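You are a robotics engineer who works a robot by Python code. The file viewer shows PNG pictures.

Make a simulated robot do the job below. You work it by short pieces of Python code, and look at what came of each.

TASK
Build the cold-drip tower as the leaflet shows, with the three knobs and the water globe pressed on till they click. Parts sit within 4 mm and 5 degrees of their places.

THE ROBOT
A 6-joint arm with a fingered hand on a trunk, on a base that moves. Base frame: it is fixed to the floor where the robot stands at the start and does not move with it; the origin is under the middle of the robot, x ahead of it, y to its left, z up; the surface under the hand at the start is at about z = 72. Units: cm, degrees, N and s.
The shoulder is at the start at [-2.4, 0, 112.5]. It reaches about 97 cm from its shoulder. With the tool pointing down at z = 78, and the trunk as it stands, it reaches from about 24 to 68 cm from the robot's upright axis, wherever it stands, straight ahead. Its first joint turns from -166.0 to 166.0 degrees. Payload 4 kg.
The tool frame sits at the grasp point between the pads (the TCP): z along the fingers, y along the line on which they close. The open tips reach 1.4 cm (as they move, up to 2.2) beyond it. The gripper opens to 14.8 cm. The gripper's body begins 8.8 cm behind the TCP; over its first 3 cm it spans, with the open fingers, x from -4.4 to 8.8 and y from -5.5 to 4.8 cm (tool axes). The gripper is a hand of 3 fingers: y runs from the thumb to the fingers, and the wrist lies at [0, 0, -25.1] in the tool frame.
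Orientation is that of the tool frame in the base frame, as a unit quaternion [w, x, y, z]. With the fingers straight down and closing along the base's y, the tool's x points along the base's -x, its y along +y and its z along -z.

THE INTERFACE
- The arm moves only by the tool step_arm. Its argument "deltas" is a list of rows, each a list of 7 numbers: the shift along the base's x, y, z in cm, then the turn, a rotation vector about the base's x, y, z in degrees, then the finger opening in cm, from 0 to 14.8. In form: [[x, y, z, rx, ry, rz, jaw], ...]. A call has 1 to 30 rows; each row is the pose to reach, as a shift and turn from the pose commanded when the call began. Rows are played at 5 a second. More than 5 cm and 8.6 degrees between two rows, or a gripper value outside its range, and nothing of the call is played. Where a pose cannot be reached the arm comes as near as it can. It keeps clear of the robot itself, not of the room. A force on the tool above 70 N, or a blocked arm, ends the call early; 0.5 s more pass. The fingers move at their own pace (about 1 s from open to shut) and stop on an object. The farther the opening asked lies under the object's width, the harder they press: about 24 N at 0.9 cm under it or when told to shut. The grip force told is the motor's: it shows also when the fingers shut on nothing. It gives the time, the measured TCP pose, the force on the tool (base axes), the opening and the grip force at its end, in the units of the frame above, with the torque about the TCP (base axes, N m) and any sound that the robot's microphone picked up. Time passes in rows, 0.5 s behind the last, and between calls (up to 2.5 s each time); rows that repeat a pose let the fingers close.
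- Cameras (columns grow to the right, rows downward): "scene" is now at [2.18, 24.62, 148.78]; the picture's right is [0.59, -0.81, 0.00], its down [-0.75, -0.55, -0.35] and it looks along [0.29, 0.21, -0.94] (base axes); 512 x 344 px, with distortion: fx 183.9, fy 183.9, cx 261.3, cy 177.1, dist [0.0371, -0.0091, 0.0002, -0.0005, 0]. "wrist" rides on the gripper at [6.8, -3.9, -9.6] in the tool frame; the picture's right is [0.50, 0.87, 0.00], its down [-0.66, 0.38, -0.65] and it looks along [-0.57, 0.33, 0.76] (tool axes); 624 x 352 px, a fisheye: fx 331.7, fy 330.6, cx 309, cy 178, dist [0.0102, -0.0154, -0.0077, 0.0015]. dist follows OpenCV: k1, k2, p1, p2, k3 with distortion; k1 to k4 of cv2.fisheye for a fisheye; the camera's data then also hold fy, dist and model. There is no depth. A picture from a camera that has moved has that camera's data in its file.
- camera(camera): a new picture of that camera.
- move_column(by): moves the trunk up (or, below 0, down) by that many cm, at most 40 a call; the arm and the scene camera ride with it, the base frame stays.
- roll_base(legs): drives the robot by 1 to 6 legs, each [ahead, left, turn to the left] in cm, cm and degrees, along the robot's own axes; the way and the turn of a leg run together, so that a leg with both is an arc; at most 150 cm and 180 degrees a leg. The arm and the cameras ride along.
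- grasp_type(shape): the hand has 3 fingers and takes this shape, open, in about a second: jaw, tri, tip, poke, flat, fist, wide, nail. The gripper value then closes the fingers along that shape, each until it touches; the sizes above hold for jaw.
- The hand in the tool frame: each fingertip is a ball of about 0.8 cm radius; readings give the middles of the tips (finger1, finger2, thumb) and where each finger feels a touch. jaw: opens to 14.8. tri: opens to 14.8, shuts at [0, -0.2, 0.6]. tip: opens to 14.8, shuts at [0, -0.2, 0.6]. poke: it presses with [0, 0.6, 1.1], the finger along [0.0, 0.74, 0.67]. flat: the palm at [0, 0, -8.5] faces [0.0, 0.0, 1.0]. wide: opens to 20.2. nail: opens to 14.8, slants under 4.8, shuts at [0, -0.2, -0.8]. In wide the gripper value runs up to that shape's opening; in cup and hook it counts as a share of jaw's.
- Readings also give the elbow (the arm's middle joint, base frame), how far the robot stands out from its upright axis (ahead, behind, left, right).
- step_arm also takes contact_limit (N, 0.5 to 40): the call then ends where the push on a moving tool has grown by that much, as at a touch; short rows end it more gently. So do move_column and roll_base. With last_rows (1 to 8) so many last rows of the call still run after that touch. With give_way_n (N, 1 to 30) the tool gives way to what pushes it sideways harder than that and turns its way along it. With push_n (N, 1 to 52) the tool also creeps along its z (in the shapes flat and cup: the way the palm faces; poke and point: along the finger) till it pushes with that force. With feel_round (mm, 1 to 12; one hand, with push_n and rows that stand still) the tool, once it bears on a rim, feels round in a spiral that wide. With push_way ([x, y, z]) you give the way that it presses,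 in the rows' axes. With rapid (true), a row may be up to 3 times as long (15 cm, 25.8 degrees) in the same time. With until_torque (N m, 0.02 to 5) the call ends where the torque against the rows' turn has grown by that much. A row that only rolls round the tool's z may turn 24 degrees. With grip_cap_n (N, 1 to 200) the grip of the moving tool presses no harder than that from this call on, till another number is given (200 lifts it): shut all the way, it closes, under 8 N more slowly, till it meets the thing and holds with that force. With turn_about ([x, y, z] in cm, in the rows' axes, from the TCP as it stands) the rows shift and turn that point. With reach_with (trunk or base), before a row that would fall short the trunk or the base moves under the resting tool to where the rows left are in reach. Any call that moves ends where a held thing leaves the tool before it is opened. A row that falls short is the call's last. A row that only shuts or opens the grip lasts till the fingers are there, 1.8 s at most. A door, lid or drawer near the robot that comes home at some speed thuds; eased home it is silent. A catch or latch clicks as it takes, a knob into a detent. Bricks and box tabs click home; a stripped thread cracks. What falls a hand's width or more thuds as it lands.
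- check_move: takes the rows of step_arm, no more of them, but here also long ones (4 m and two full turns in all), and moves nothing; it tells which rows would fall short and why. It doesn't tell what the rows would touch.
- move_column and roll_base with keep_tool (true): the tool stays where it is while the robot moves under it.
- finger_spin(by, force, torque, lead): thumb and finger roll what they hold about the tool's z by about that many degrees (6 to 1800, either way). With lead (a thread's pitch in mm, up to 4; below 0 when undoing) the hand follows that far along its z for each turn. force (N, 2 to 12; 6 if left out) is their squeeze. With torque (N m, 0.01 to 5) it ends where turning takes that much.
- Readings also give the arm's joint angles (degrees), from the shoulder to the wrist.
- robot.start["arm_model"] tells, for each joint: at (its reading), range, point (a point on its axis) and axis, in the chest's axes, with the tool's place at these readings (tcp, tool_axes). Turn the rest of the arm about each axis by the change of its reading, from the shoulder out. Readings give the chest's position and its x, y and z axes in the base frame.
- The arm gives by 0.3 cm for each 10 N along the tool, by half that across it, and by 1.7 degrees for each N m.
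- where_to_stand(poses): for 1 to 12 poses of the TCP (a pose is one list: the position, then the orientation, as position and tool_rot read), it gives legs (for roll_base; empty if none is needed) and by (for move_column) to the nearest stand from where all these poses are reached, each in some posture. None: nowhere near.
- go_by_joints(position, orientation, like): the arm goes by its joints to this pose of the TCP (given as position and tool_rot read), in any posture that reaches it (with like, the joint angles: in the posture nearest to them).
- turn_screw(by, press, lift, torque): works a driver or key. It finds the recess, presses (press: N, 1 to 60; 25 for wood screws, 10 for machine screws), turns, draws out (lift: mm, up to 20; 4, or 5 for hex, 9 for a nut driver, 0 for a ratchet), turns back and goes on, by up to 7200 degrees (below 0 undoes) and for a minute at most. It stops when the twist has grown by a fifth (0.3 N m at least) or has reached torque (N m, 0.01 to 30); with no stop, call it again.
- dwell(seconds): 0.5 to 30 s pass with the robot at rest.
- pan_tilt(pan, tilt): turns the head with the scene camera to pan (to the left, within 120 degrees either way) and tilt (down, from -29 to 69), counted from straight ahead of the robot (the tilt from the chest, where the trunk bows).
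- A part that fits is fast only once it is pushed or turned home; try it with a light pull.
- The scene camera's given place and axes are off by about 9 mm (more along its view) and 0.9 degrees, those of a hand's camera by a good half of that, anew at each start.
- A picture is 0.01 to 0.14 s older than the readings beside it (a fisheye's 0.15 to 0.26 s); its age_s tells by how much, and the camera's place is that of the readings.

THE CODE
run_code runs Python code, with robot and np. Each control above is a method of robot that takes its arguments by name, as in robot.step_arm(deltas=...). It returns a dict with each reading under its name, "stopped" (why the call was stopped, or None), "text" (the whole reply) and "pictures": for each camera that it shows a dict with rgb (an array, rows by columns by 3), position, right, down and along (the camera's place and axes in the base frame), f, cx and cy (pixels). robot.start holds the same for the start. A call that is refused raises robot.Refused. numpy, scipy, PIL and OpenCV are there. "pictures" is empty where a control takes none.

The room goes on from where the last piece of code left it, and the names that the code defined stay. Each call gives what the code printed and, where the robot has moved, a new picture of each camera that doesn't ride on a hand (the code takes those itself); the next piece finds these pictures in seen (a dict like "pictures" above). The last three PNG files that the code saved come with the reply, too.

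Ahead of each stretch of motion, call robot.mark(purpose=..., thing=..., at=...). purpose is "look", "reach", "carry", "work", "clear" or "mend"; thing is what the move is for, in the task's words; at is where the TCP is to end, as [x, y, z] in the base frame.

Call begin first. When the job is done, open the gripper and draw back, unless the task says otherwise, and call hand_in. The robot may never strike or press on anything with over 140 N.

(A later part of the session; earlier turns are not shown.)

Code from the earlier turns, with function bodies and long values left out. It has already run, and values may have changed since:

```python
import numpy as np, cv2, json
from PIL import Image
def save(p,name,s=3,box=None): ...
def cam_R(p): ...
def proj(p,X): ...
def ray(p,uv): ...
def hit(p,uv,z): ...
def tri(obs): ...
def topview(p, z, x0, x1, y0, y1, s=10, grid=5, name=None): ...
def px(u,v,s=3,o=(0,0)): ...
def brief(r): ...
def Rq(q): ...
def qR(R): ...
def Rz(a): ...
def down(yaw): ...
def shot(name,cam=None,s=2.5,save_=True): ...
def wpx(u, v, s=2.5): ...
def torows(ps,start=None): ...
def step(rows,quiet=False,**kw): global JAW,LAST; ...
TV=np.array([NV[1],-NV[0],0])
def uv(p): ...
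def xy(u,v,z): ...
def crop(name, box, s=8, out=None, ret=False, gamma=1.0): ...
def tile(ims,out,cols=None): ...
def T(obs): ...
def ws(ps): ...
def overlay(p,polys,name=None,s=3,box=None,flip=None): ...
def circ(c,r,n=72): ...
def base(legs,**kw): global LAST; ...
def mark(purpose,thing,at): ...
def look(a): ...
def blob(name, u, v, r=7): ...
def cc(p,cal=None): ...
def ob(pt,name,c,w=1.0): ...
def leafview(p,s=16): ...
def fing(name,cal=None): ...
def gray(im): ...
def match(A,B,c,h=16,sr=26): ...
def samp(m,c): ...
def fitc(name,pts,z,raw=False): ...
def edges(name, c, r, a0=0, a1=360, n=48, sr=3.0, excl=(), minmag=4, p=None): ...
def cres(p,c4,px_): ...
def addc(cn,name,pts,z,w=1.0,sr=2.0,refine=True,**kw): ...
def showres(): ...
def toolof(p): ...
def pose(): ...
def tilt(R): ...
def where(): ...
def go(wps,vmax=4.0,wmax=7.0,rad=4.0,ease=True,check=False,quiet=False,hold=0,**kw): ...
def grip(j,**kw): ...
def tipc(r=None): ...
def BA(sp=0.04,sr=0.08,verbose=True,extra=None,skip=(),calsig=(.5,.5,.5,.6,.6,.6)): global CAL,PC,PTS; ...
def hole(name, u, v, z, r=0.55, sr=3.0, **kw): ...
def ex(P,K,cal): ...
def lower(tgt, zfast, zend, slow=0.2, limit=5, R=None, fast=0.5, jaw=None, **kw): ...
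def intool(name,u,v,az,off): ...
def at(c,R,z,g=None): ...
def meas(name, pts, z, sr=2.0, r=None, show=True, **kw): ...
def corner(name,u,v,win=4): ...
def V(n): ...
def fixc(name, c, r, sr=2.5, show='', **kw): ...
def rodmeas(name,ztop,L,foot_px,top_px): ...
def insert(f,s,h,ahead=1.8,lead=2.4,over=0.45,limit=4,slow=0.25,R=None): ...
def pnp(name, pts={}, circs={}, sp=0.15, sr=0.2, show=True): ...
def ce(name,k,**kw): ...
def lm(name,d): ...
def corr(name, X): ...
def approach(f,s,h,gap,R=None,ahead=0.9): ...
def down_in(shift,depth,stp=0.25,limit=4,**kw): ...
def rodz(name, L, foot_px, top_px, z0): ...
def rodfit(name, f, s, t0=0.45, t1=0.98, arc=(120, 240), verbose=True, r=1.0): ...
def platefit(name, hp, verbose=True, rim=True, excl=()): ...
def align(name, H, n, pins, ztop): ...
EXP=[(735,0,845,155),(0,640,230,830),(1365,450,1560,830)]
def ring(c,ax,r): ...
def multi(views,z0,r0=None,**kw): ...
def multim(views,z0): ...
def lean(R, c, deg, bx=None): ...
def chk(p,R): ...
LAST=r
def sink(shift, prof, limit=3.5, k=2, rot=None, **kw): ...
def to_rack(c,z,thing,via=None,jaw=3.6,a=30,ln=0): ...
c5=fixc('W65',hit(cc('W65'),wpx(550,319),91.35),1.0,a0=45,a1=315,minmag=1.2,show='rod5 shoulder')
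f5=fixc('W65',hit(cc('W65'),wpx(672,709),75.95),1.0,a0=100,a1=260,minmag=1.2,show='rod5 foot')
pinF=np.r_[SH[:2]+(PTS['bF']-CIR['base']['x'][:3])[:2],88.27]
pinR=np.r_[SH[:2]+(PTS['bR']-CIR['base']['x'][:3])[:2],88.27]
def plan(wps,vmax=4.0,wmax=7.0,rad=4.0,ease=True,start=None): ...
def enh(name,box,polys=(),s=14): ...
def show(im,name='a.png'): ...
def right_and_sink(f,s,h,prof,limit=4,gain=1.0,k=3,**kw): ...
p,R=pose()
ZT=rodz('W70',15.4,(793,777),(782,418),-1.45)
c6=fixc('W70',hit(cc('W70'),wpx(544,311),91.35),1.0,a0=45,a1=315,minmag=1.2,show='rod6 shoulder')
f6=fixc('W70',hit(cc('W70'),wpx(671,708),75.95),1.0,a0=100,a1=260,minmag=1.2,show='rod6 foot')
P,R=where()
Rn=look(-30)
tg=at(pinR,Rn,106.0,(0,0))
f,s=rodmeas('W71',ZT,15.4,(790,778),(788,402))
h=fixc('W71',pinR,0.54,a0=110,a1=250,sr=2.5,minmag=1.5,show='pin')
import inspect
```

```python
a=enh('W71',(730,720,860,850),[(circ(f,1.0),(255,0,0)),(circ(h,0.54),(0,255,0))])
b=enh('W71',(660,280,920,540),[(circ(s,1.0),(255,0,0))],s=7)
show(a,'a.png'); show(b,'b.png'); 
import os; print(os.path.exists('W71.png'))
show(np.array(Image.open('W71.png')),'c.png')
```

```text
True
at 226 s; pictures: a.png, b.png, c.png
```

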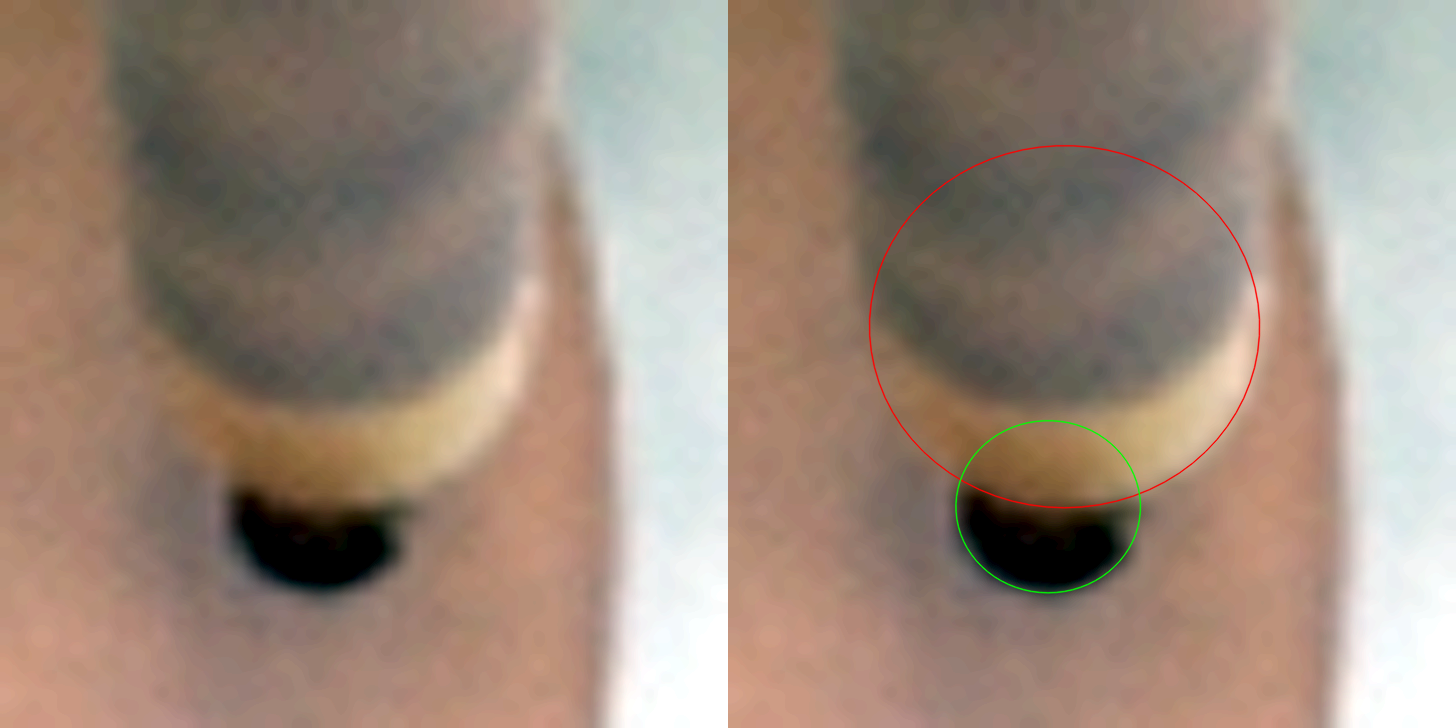

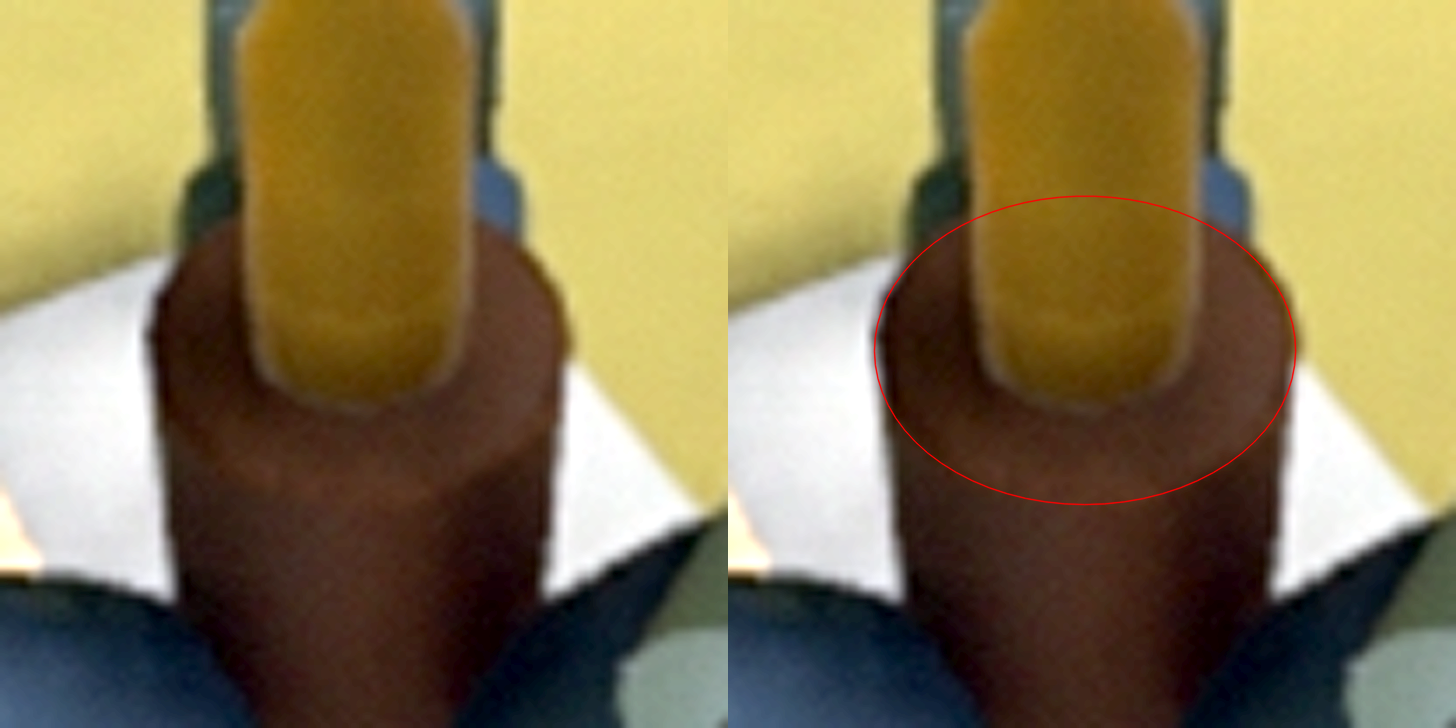

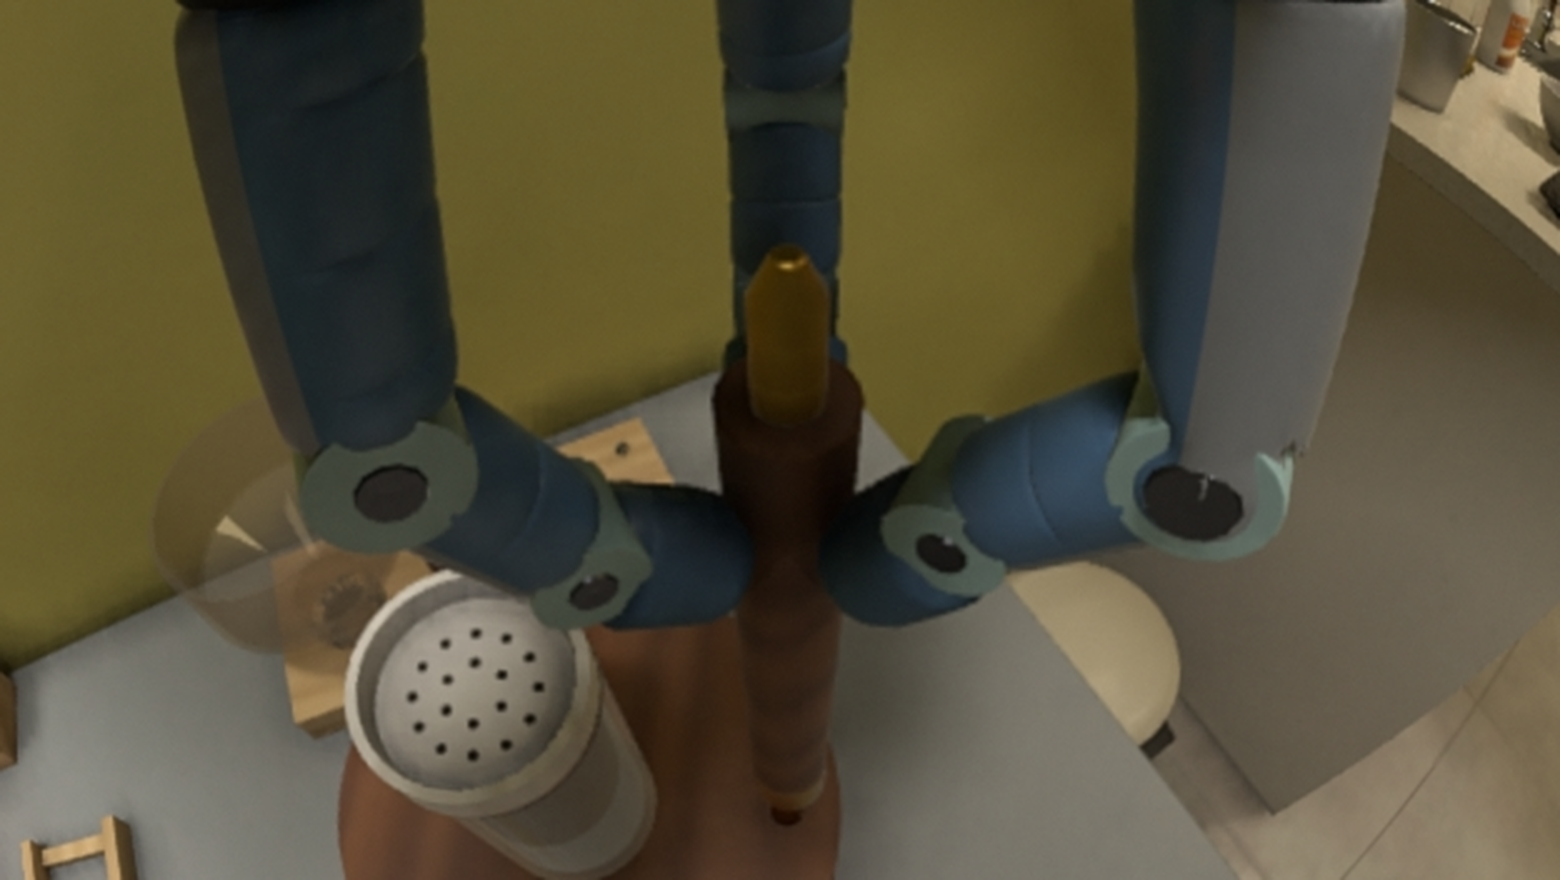

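```python
print(tipc()); print(LAST['text'])
```

```text
(array([-0.08875536,  0.0372104 ,  0.51      ]), np.float64(0.6313480579630477))
t: 225.9
position: [72.76, -6.66, 106.0]
tool_rot: [0.0, 0.062, 0.998, -0.004]
contact_force: [0.6, 0.0, -0.9]
moment: [0.0, 0.0, 0.0]
grip_width: 1.78
grasp_force: 19.8
shape: jaw
fingertips: [[1.2, 0.66, 0.45], [-1.33, 0.75, 0.56], [0.02, -1.39, 0.52]]
touch: [[0.77, 0.51, 0.49], [-0.98, 0.51, 0.54], [-0.05, -0.92, 0.53]]
joint angles: [56.8, 43.2, 0.0, 55.4, 6.0, 77.4, -87.2]
elbow: [38.36, -4.45, 134.76]
joints allow a turn about the tool's z of: [260.0, -80.0]
trunk travel left (down, up): [-27.5, 4.2]
robot x, y, heading: [9.12, -3.48, 53.7]
stands out: [40.3, 27.8, 34.4, 58.2]
chest position: [6.37, -7.59, 112.94]
chest axes: [[0.5888, 0.7974, -0.1322], [-0.8044, 0.594, 0.0], [0.0786, 0.1063, 0.9912]]
head pan, tilt: [-10.1, 62.1]
at 226 s; pictures: none, as the robot has not moved
```

```python
r=right_and_sink(f,s,h,[(1.9,0.4),(4.4,0.22)],gain=0.6)
shot('W72'); print(LAST['text'][:400])
```

```text
shift [-0.16 -0.16 -0.  ] rot [ 0.47 -0.76  0.  ] expect sink 3.78
tool [ 61.84  38.73 102.06] tilt [0.44 0.55] reading [ 61.79  38.55 101.96] [0.54 0.64] tips [[1.2, 0.66, 0.45], [-1.33, 0.75, 0.56], [0.02, -1.39, 0.52]]
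sank 3.94 stopped in row 17: t of 17 [-0.1, 0.3, 1.3] 1.78 19.9 []
t: 230.0
position: [72.53, -6.65, 101.96]
tool_rot: [0.007, 0.062, 0.998, 0.002]
contact_force: [-0.1, 0.3, 1.3]
moment: [-0.04, 0.01, 0.01]
grip_width: 1.78
grasp_force: 19.9
shape: jaw
fingertips: [[1.2, 0.66, 0.45], [-1.33, 0.75, 0.56], [0.02, -1.39, 0.52]]
touch: [[0.8, 0.51, 0.46], [-1.01, 0.52, 0.49], [-0.17, -1.02, 0.45]]
joint angles: [56.7, 43.6, 0.0, 61.4, 7.0, 70.2, -88.0]
elbow: [38.58
at 230 s; pictures: scene, W72.png
```

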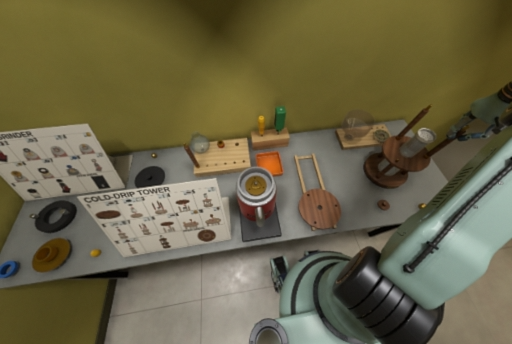

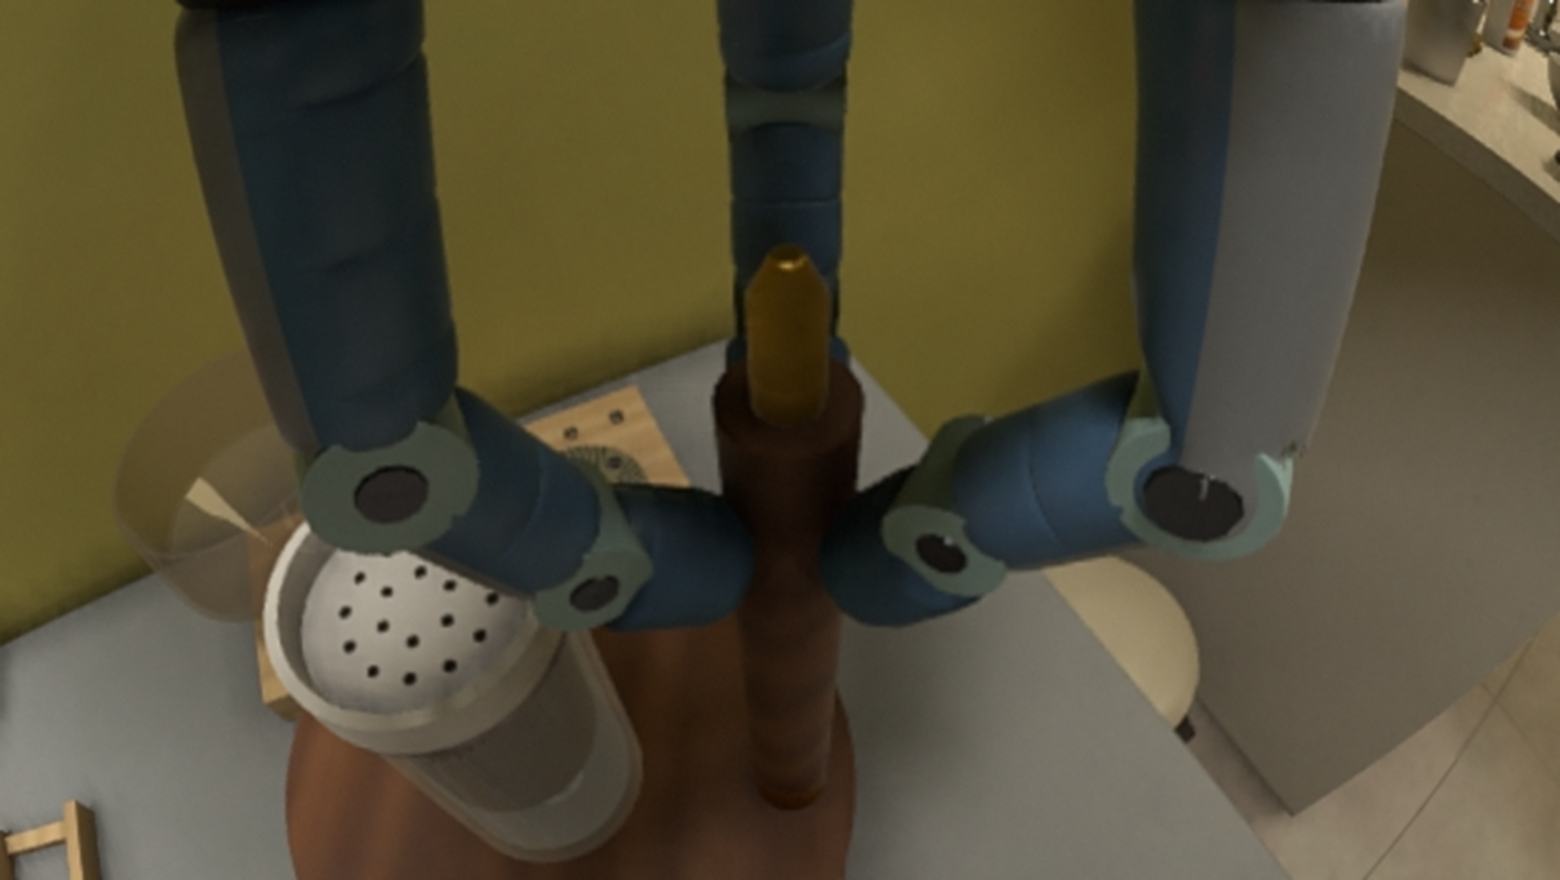

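```python
p,R=pose(); mark('clear','upper rod',p+[0,0,7.6])
grip(3.6,quiet=True)
go([(p+[0,0,7.6],R,3.6)],vmax=3.0,hold=1,quiet=True); where(); shot('W73')
print(uv(c6),uv(f6))
c=(c6+f6)/2
for ln in (0,2,3): 
    R6=lean(look(30),c,ln); chk(np.r_[c[:2],89.3],R6); chk(np.r_[c[:2],108],R6)
```

```text
tool [ 61.56  38.65 109.67] tilt [0.42 0.73] reading [ 61.74  38.44 109.57] [0.54 0.64] tips [[2.19, 1.23, 0.6], [-2.29, 1.31, 0.58], [-0.02, -2.64, 0.61]]
[-33.86  57.48  91.35] [-33.76  57.44  75.95]
[-33.81  57.46  89.3 ] [0. 0.] every row is in reach
[-33.81  57.46 108.  ] [0. 0.] would fall short: row 1 (row 1: the arm is stretched; short by 2.4 cm and 1.0 degrees; no clear posture reaches the last pose from here; it does with 
[-33.81  57.46  89.3 ] [-1.24  1.57] every row is in reach
[-33.81  57.46 108.  ] [-1.24  1.57] would fall short: row 1 (row 1: the arm is stretched; short by 1.1 cm and 1.0 degrees; no clear posture reaches the last pose from here; it does with 
[-33.81  57.46  89.3 ] [-1.86  2.35] every row is in reach
[-33.81  57.46 108.  ] [-1.86  2.35] would fall short: row 1 (row 1: the arm is stretched; short by 0.5 cm and 0.0 degrees; no clear posture reaches the last pose from here; it does with
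at 233 s; pictures: scene, W73.png
```

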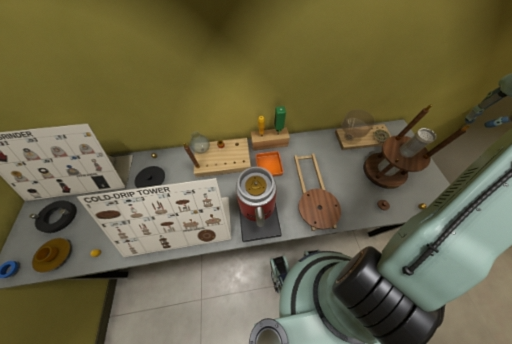

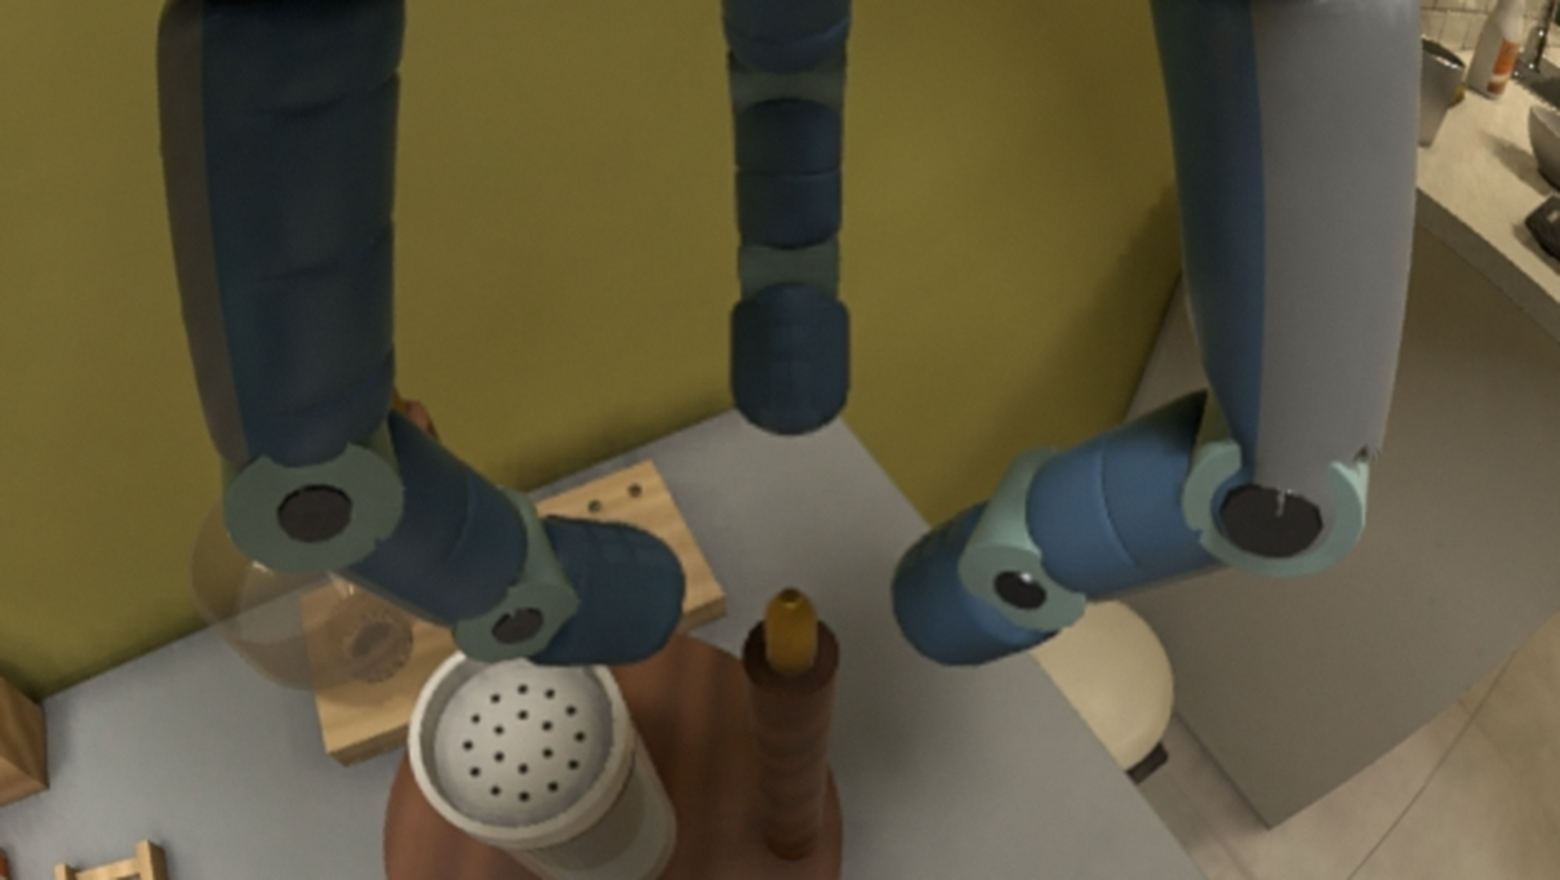

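```python
for ln in (0,2,3): 
    R6=lean(look(30),c,ln); chk(np.r_[c[:2],97.8],R6); chk(np.r_[c[:2],94],R6); chk(xy(uv(c)[0]+12,55,101.9),Rz(-6)*R6)
sR=fixc('W73',hit(cc('W73'),wpx(790,655),103.65),1.0,a0=45,a1=315,minmag=1.0,show='sR')
sB=fixc('W69',hit(cc('W69'),wpx(786,645),103.65),1.0,a0=45,a1=315,minmag=1.0,show='sB')
```

```text
[-33.81  57.46  97.8 ] [0. 0.] every row is in reach
[-33.81  57.46  94.  ] [0. 0.] every row is in reach
[-21.81  55.   101.9 ] [0. 0.] every row is in reach
[-33.81  57.46  97.8 ] [-1.24  1.57] every row is in reach
[-33.81  57.46  94.  ] [-1.24  1.57] every row is in reach
[-21.81  55.   101.9 ] [-1.07  1.69] every row is in reach
[-33.81  57.46  97.8 ] [-1.86  2.35] every row is in reach
[-33.81  57.46  94.  ] [-1.86  2.35] every row is in reach
[-21.81  55.   101.9 ] [-1.6   2.54] every row is in reach
sR W73 [ 61.75  38.94 103.65] n 47 err 0.24 in tool [-0.23  0.11  6.02]
sB W69 [ 55.76  49.67 103.65] n 47 err 0.36 in tool [-0.13  0.15  5.57]
at 233 s; pictures: scene
```

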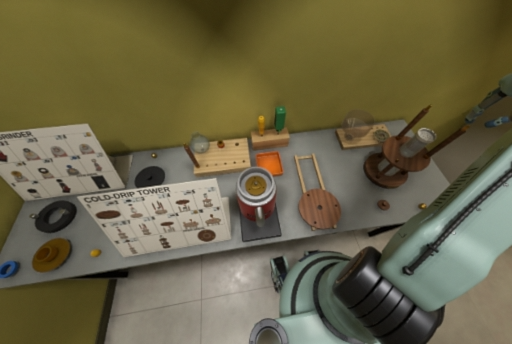

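```python
to_rack(c,89.9,'upper rod',via=[(xy(42,44,110.2),look(-18),3.6)],ln=1.0); shot('W74')
```

```text
tool [-33.51  57.37  89.92] tilt [-0.64  0.71] reading [-33.48  57.28  89.73] [-0.57  0.66] tips [[2.19, 1.23, 0.6], [-2.29, 1.31, 0.58], [-0.02, -2.64, 0.61]]
at 239 s; pictures: scene, W74.png
```

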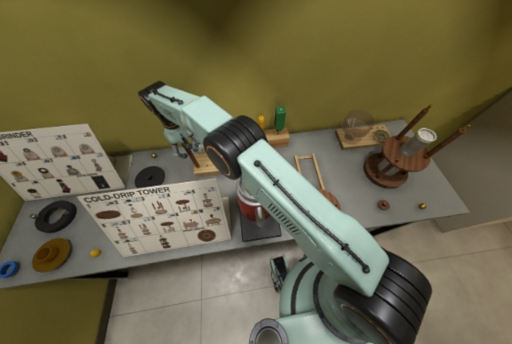

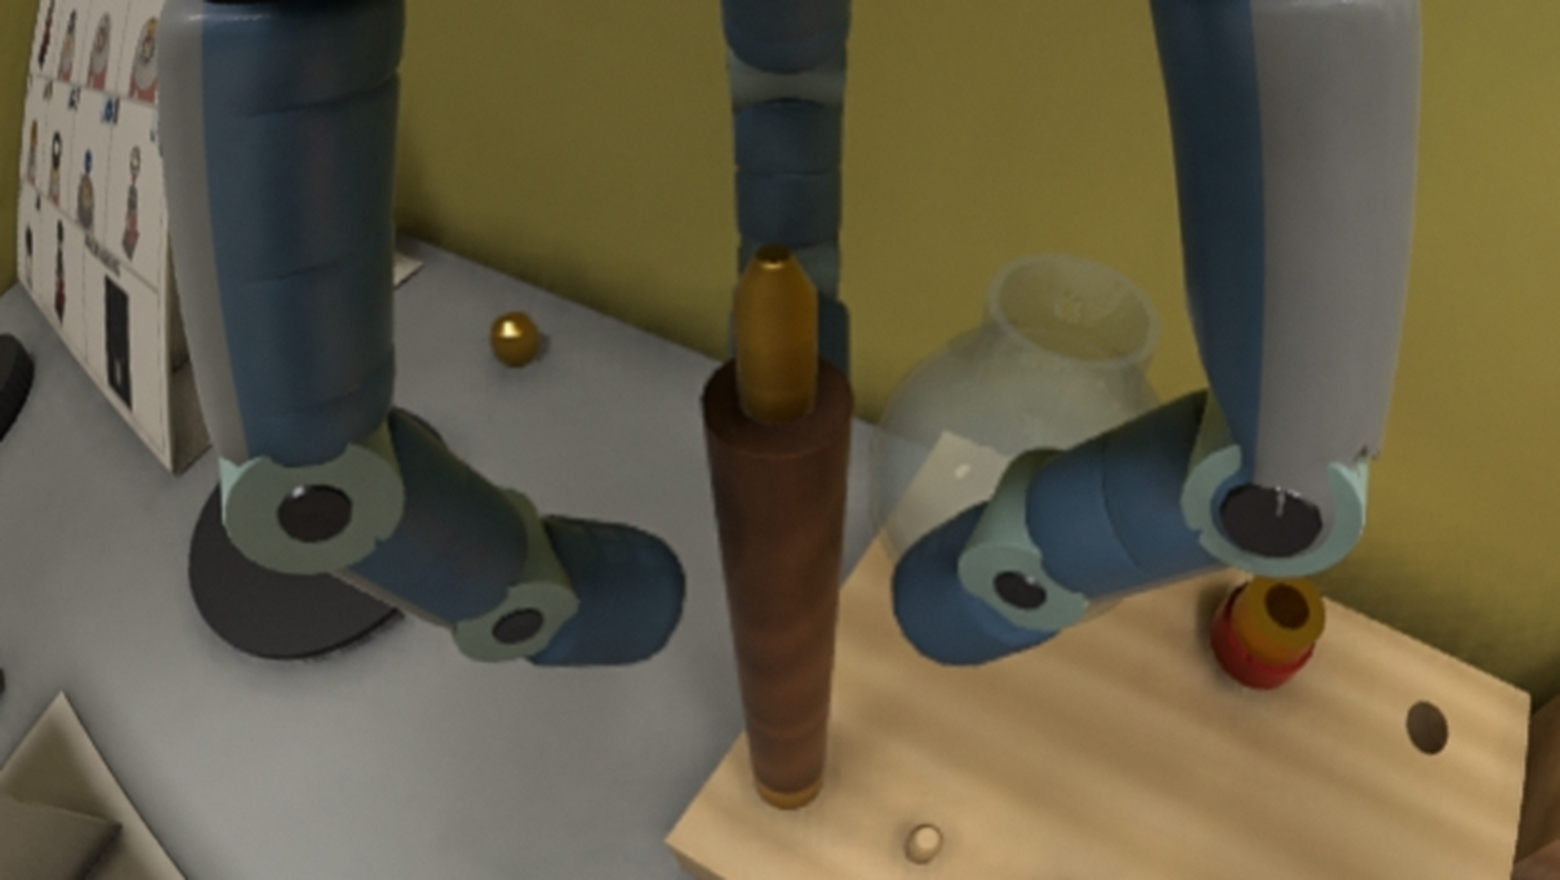

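```python
ZT=rodz('W74',15.4,(790,775),(777,402),-1.4)
f,s=rodmeas('W74',ZT,15.4,(790,775),(777,402))
meas('W74',[(703,400),(777,452),(853,400),(740,362),(815,358)],91.35,a0=45,a1=315,minmag=1.0)
```

```text
shoulder z in tool -1.63 world 91.55
foot W74 [-33.7   57.48  76.15] n 48 err 0.04 in tool [ 0.06  0.04 13.77]
shoulder W74 [-33.71  57.48  91.55] n 46 err 0.56 in tool [-0.13  0.22 -1.63]
lean of foot (u,v) deg [0.   0.01]
circle W74 [-33.81  57.65  91.35] r 1.025 n 46 err 0.55 in tool [-0.3   0.32 -1.42]
at 239 s; pictures: none, as the robot has not moved
```

```python
r=grip(0,grip_cap_n=20); print(tipc())
p,R=pose()
RF=look(-30); tgF=np.r_[pinF[:2],106.0]
mark('carry','upper rod',np.r_[pinF[:2],102.1])
print(uv(pinF))
r=go([(p+[0,0,3.6],R,0)],vmax=1.5,ease=True,quiet=False,contact_limit=8) if False else None
wp=[(p+[0,0,5.5],R,0),(xy(-24,55,101),Rz(-6)*R,0),(xy(5,50,108),look(5),0),(xy(36,41,108),look(-22),0),(tgF+[0,0,1.0]-3*TV,RF,0),(tgF,RF,0)]
go(wp,vmax=4.3,rad=3.5,check=True)
```

```text
{'t': 240.4, 'stopped': None, 'position': [7.96, 65.87, 89.71], 'tool_rot': [0.003, -0.445, 0.895, 0.007], 'contact_force': [-0.2, 0.0, -0.7], 'moment': [0.0, 0.02, 0.0], 'grip_width': 1.59, 'grasp_force': 20.0}
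  | mean force: [-0.02, -0.19, 0.27]
  | touch: [[0.97, 0.64, 0.47], [-0.82, 0.43, 0.47], [0.04, -0.92, 0.53]]
  | joint angles: [-36.9, 64.2, 0.0, 37.2, -4.7, 71.7, -51.2]
  | joints allow a turn about the tool's z of: [220.0, -120.0]
  | robot x, y, heading: [9.12, -3.48, 53.7]
(array([0.13935516, 0.09971733, 0.52666667]), np.float64(0.6859965415459479))
[49.49 38.8  88.27]
every row is in reach
fingertips at the last pose, as now bent (base frame): [[61.5, 1.9, 105.4], [64.1, 1.5, 105.4], [62.6, -0.4, 105.4]]
at 240 s; pictures: scene
```

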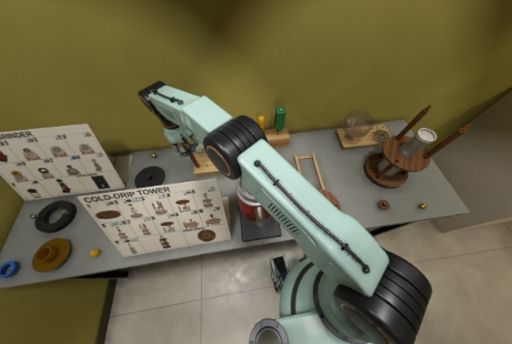

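```python
wp[0]=(p+[0,0,6.5],R,0); wp[1]=(xy(-23,55,101.5),Rz(-6)*R,0)
go(wp,vmax=4.3,rad=3.5,hold=1,quiet=True); where(); shot('W75'); print(LAST['grip_width'],LAST['contact_force'])
```

```text
tool [ 49.59  38.82 105.99] tilt [-0.05 -0.39] reading [ 49.47  38.73 105.66] [-0.06 -0.32] tips [[1.45, 0.8, 0.59], [-1.22, 0.7, 0.51], [-0.08, -1.37, 0.48]]
1.59 [0.3, -0.9, -0.3]
at 246 s; pictures: scene, W75.png
```

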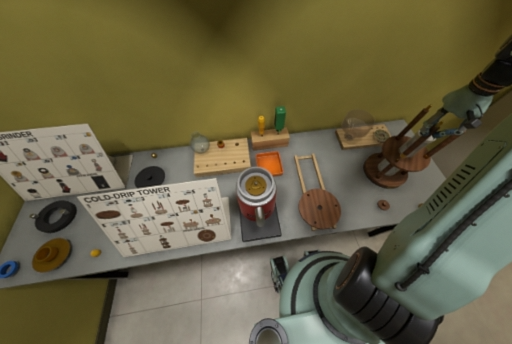

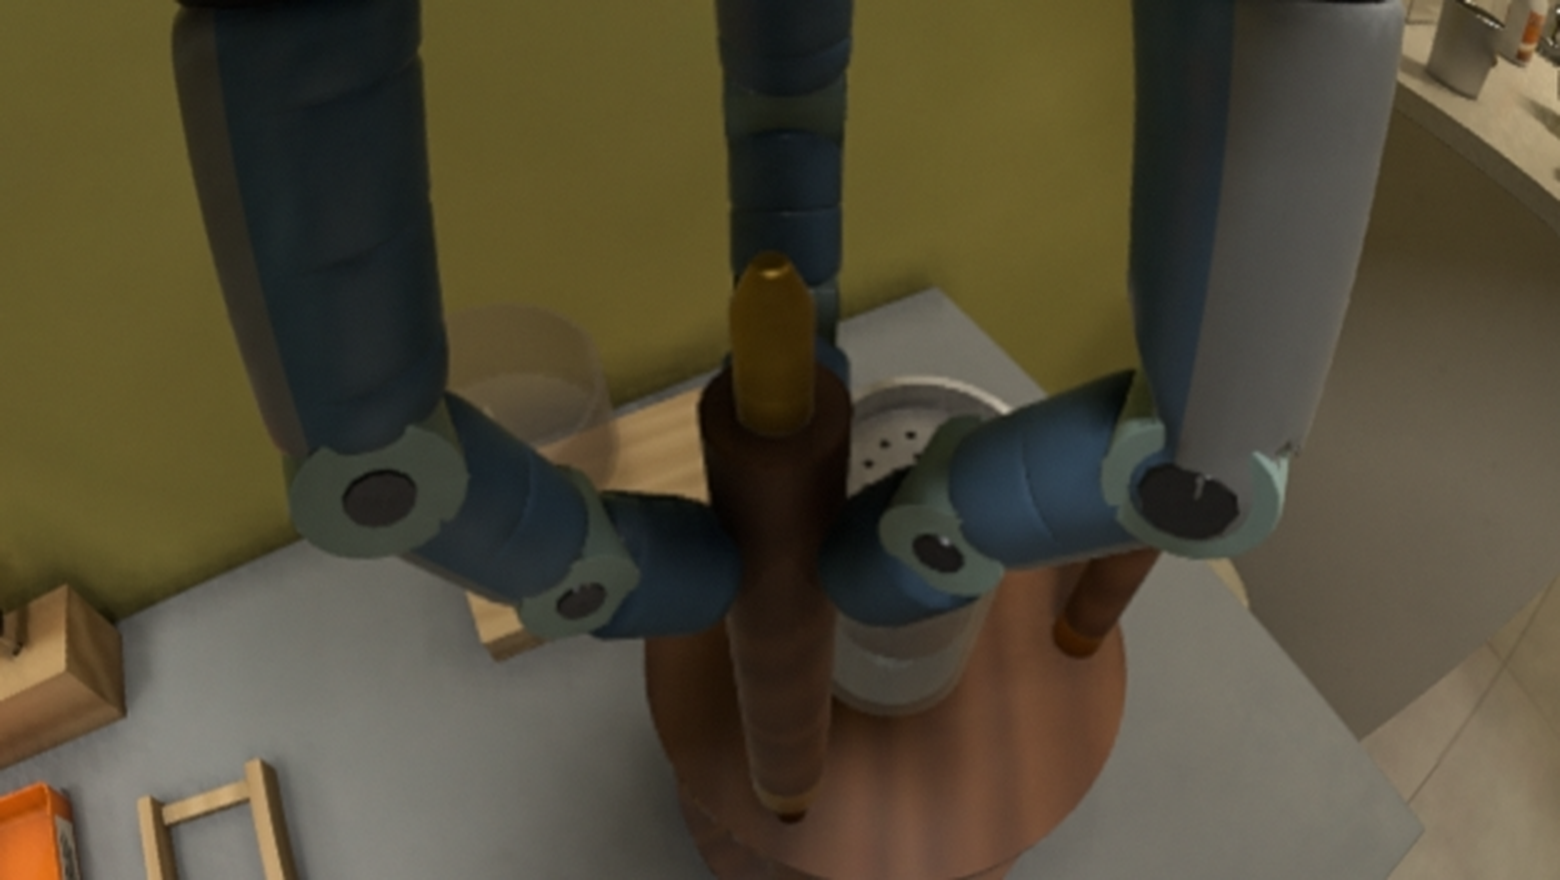

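```python
ZT=-1.58
f,s=rodmeas('W75',ZT,15.4,(788,783),(775,410))
h=fixc('W75',pinF,0.54,a0=110,a1=250,sr=2.5,minmag=1.5,show='pin')
show(enh('W75',(730,720,860,850),[(circ(f,1.0),(255,0,0)),(circ(h,0.54),(0,255,0))]))
```

```text
foot W75 [49.46 38.67 92.17] n 47 err 0.35 in tool [ 0.13  0.02 13.82]
shoulder W75 [ 49.49  38.97 107.57] n 46 err 0.56 in tool [ 0.02  0.18 -1.58]
lean of foot (u,v) deg [-0.12 -1.11]
pin W75 [49.6  38.79 88.27] n 48 err 0.05 in tool [-0.07  0.07 17.72]
at 246 s; pictures: a.png
```

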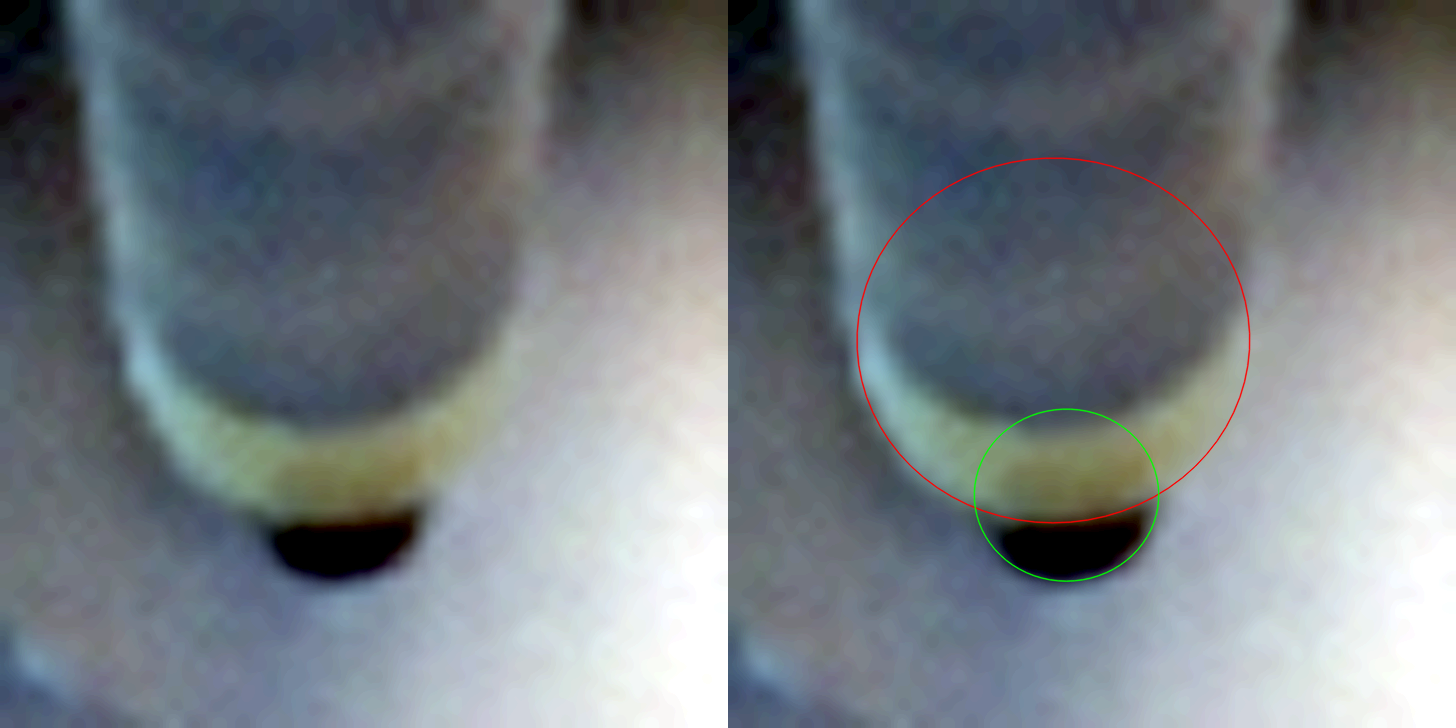

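```python
r=right_and_sink(f,s,h,[(2.0,0.4),(4.5,0.22)],gain=0.7)
shot('W76')
```

```text
shift [ 0.12 -0.07  0.  ] rot [ 0.57 -0.54  0.  ] expect sink 3.9
tool [ 49.53  38.82 101.94] tilt [0.17 0.57] reading [ 49.52  38.65 101.88] [0.29 0.6 ] tips [[1.45, 0.8, 0.59], [-1.04, 0.69, 0.54], [-0.08, -1.37, 0.48]]
sank 4.05 stopped in row 17: t of 17 [-1.0, -0.6, 0.1] 1.64 20.3 []
at 250 s; pictures: scene, W76.png
```

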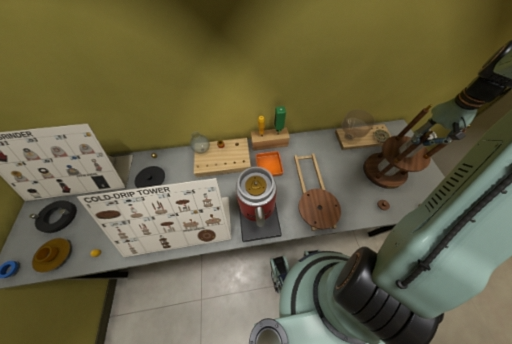

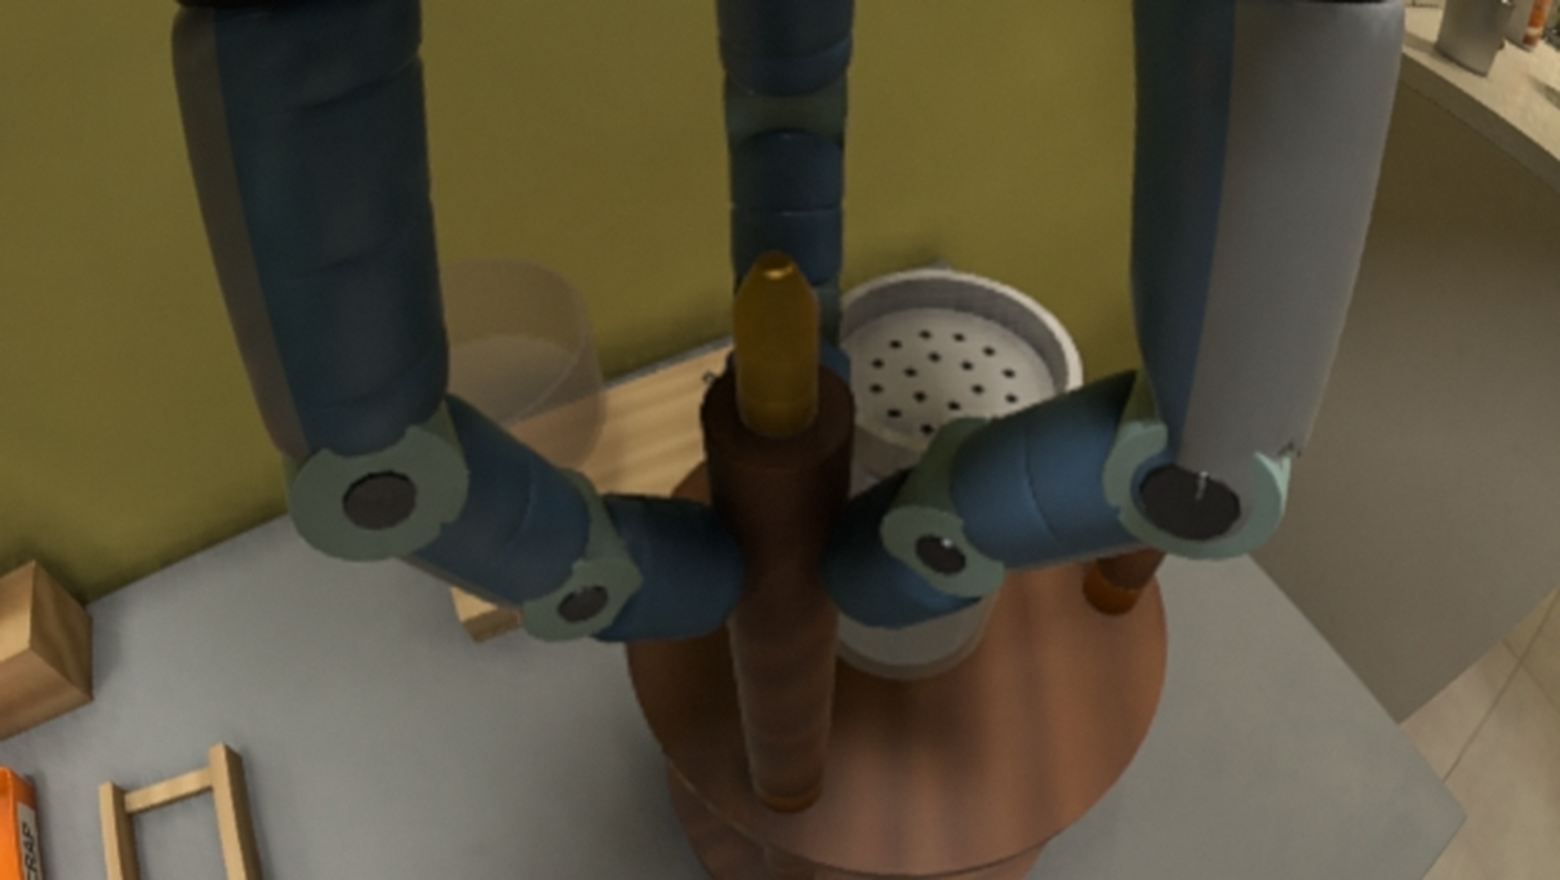

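```python
p,R=pose(); mark('clear','upper rod',p+[0,0,7.7])
grip(3.6,quiet=True)
go([(p+[0,0,7.7],R,3.6)],vmax=3.0,hold=1,quiet=True); where(); shot('W77')
for z in (74.1,80,90): chk(xy(18.5,28.3,z),look(10))
print(EXP)
```

```text
tool [ 49.55  38.8  109.6 ] tilt [0.23 0.59] reading [ 49.58  38.73 109.56] [0.22 0.7 ] tips [[2.34, 1.29, 0.51], [-2.36, 1.32, 0.57], [-0.04, -2.64, 0.67]]
[18.5 28.3 74.1] [0. 0.] would fall short: row 1 (row 1: joint 6 at its end (1 is at the shoulder); short by 5.9 cm and 5.0 degrees; another posture of the arm reaches the las
[18.5 28.3 80. ] [0. 0.] would fall short: row 1 (row 1: the arm can't take that pose from this posture; short by 1.9 cm and 2.0 degrees; another posture of the arm reaches th
[18.5 28.3 90. ] [0. 0.] every row is in reach
[(735, 0, 845, 155), (0, 640, 230, 830), (1365, 450, 1560, 830)]
at 253 s; pictures: scene, W77.png
```

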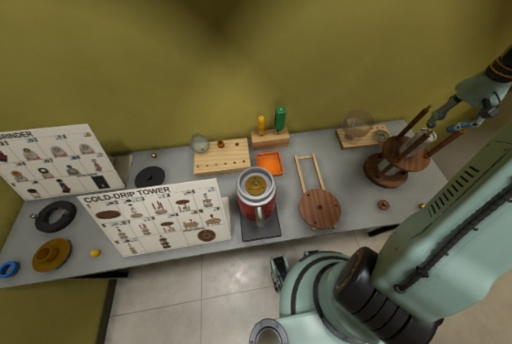

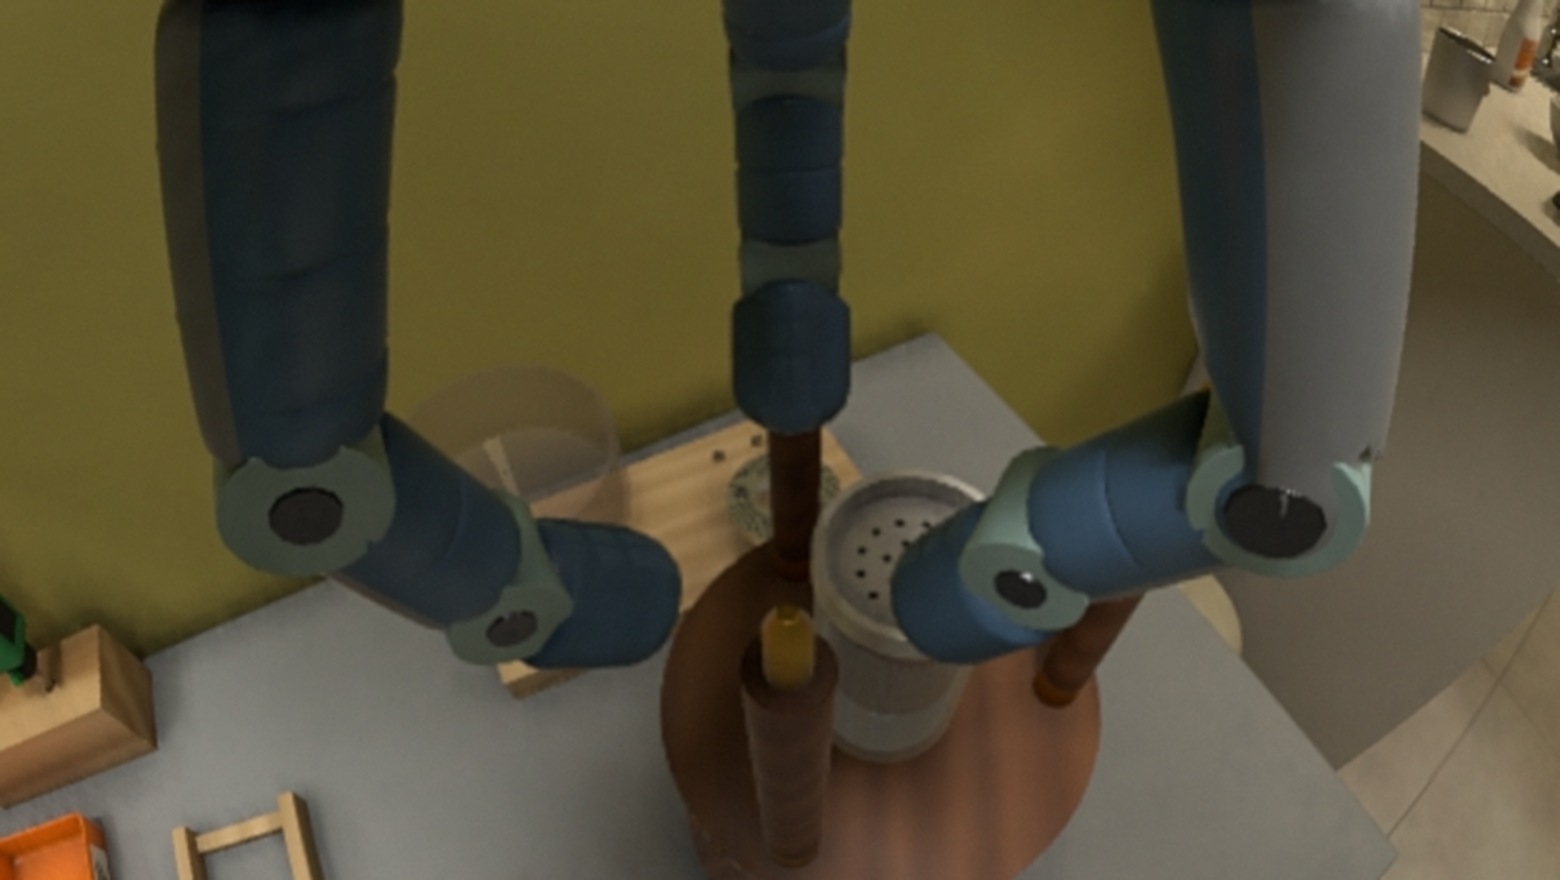

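```python
am=robot.start['arm_model']; print(am)
st=pose()
for z in (74.1,):
    c_=robot.check_move(deltas=torows([(xy(18.5,28.3,z),look(10),5.0)],st)); print(c_['text'])
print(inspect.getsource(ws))
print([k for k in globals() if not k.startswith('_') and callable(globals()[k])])
```

```text
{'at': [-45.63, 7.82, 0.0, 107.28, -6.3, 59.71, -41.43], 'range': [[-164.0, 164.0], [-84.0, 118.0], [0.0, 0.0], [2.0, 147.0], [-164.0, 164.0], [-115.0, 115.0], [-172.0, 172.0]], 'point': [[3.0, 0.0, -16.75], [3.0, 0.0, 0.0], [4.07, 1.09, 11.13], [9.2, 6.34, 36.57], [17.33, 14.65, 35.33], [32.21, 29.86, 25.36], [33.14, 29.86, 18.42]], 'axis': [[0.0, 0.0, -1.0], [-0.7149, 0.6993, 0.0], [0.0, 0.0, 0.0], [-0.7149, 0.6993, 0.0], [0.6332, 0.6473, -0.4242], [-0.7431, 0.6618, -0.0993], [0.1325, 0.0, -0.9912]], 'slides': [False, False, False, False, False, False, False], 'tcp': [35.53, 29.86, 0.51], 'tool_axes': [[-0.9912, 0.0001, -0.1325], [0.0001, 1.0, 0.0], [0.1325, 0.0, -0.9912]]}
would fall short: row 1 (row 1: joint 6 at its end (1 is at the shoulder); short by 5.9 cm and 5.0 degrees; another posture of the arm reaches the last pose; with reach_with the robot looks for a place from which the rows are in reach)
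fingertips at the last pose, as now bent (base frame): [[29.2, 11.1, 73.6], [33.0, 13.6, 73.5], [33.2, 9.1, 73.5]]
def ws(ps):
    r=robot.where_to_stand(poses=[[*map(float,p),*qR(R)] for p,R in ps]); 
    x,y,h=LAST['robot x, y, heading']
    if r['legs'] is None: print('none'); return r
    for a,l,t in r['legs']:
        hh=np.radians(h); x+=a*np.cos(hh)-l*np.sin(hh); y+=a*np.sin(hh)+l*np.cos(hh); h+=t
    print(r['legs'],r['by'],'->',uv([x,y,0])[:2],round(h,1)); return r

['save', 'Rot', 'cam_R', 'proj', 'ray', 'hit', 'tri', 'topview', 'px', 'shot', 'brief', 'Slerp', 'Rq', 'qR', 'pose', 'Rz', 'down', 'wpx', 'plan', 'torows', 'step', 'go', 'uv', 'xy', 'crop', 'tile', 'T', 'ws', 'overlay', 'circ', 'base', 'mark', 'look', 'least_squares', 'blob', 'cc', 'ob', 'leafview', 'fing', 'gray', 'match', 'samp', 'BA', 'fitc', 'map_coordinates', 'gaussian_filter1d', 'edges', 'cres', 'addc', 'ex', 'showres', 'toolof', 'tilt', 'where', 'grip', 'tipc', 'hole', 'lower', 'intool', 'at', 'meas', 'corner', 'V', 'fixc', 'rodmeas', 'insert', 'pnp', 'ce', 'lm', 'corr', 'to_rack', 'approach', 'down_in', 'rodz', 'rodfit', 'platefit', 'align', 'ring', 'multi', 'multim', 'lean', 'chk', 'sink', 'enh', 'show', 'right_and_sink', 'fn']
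at 253 s; pictures: scene
```

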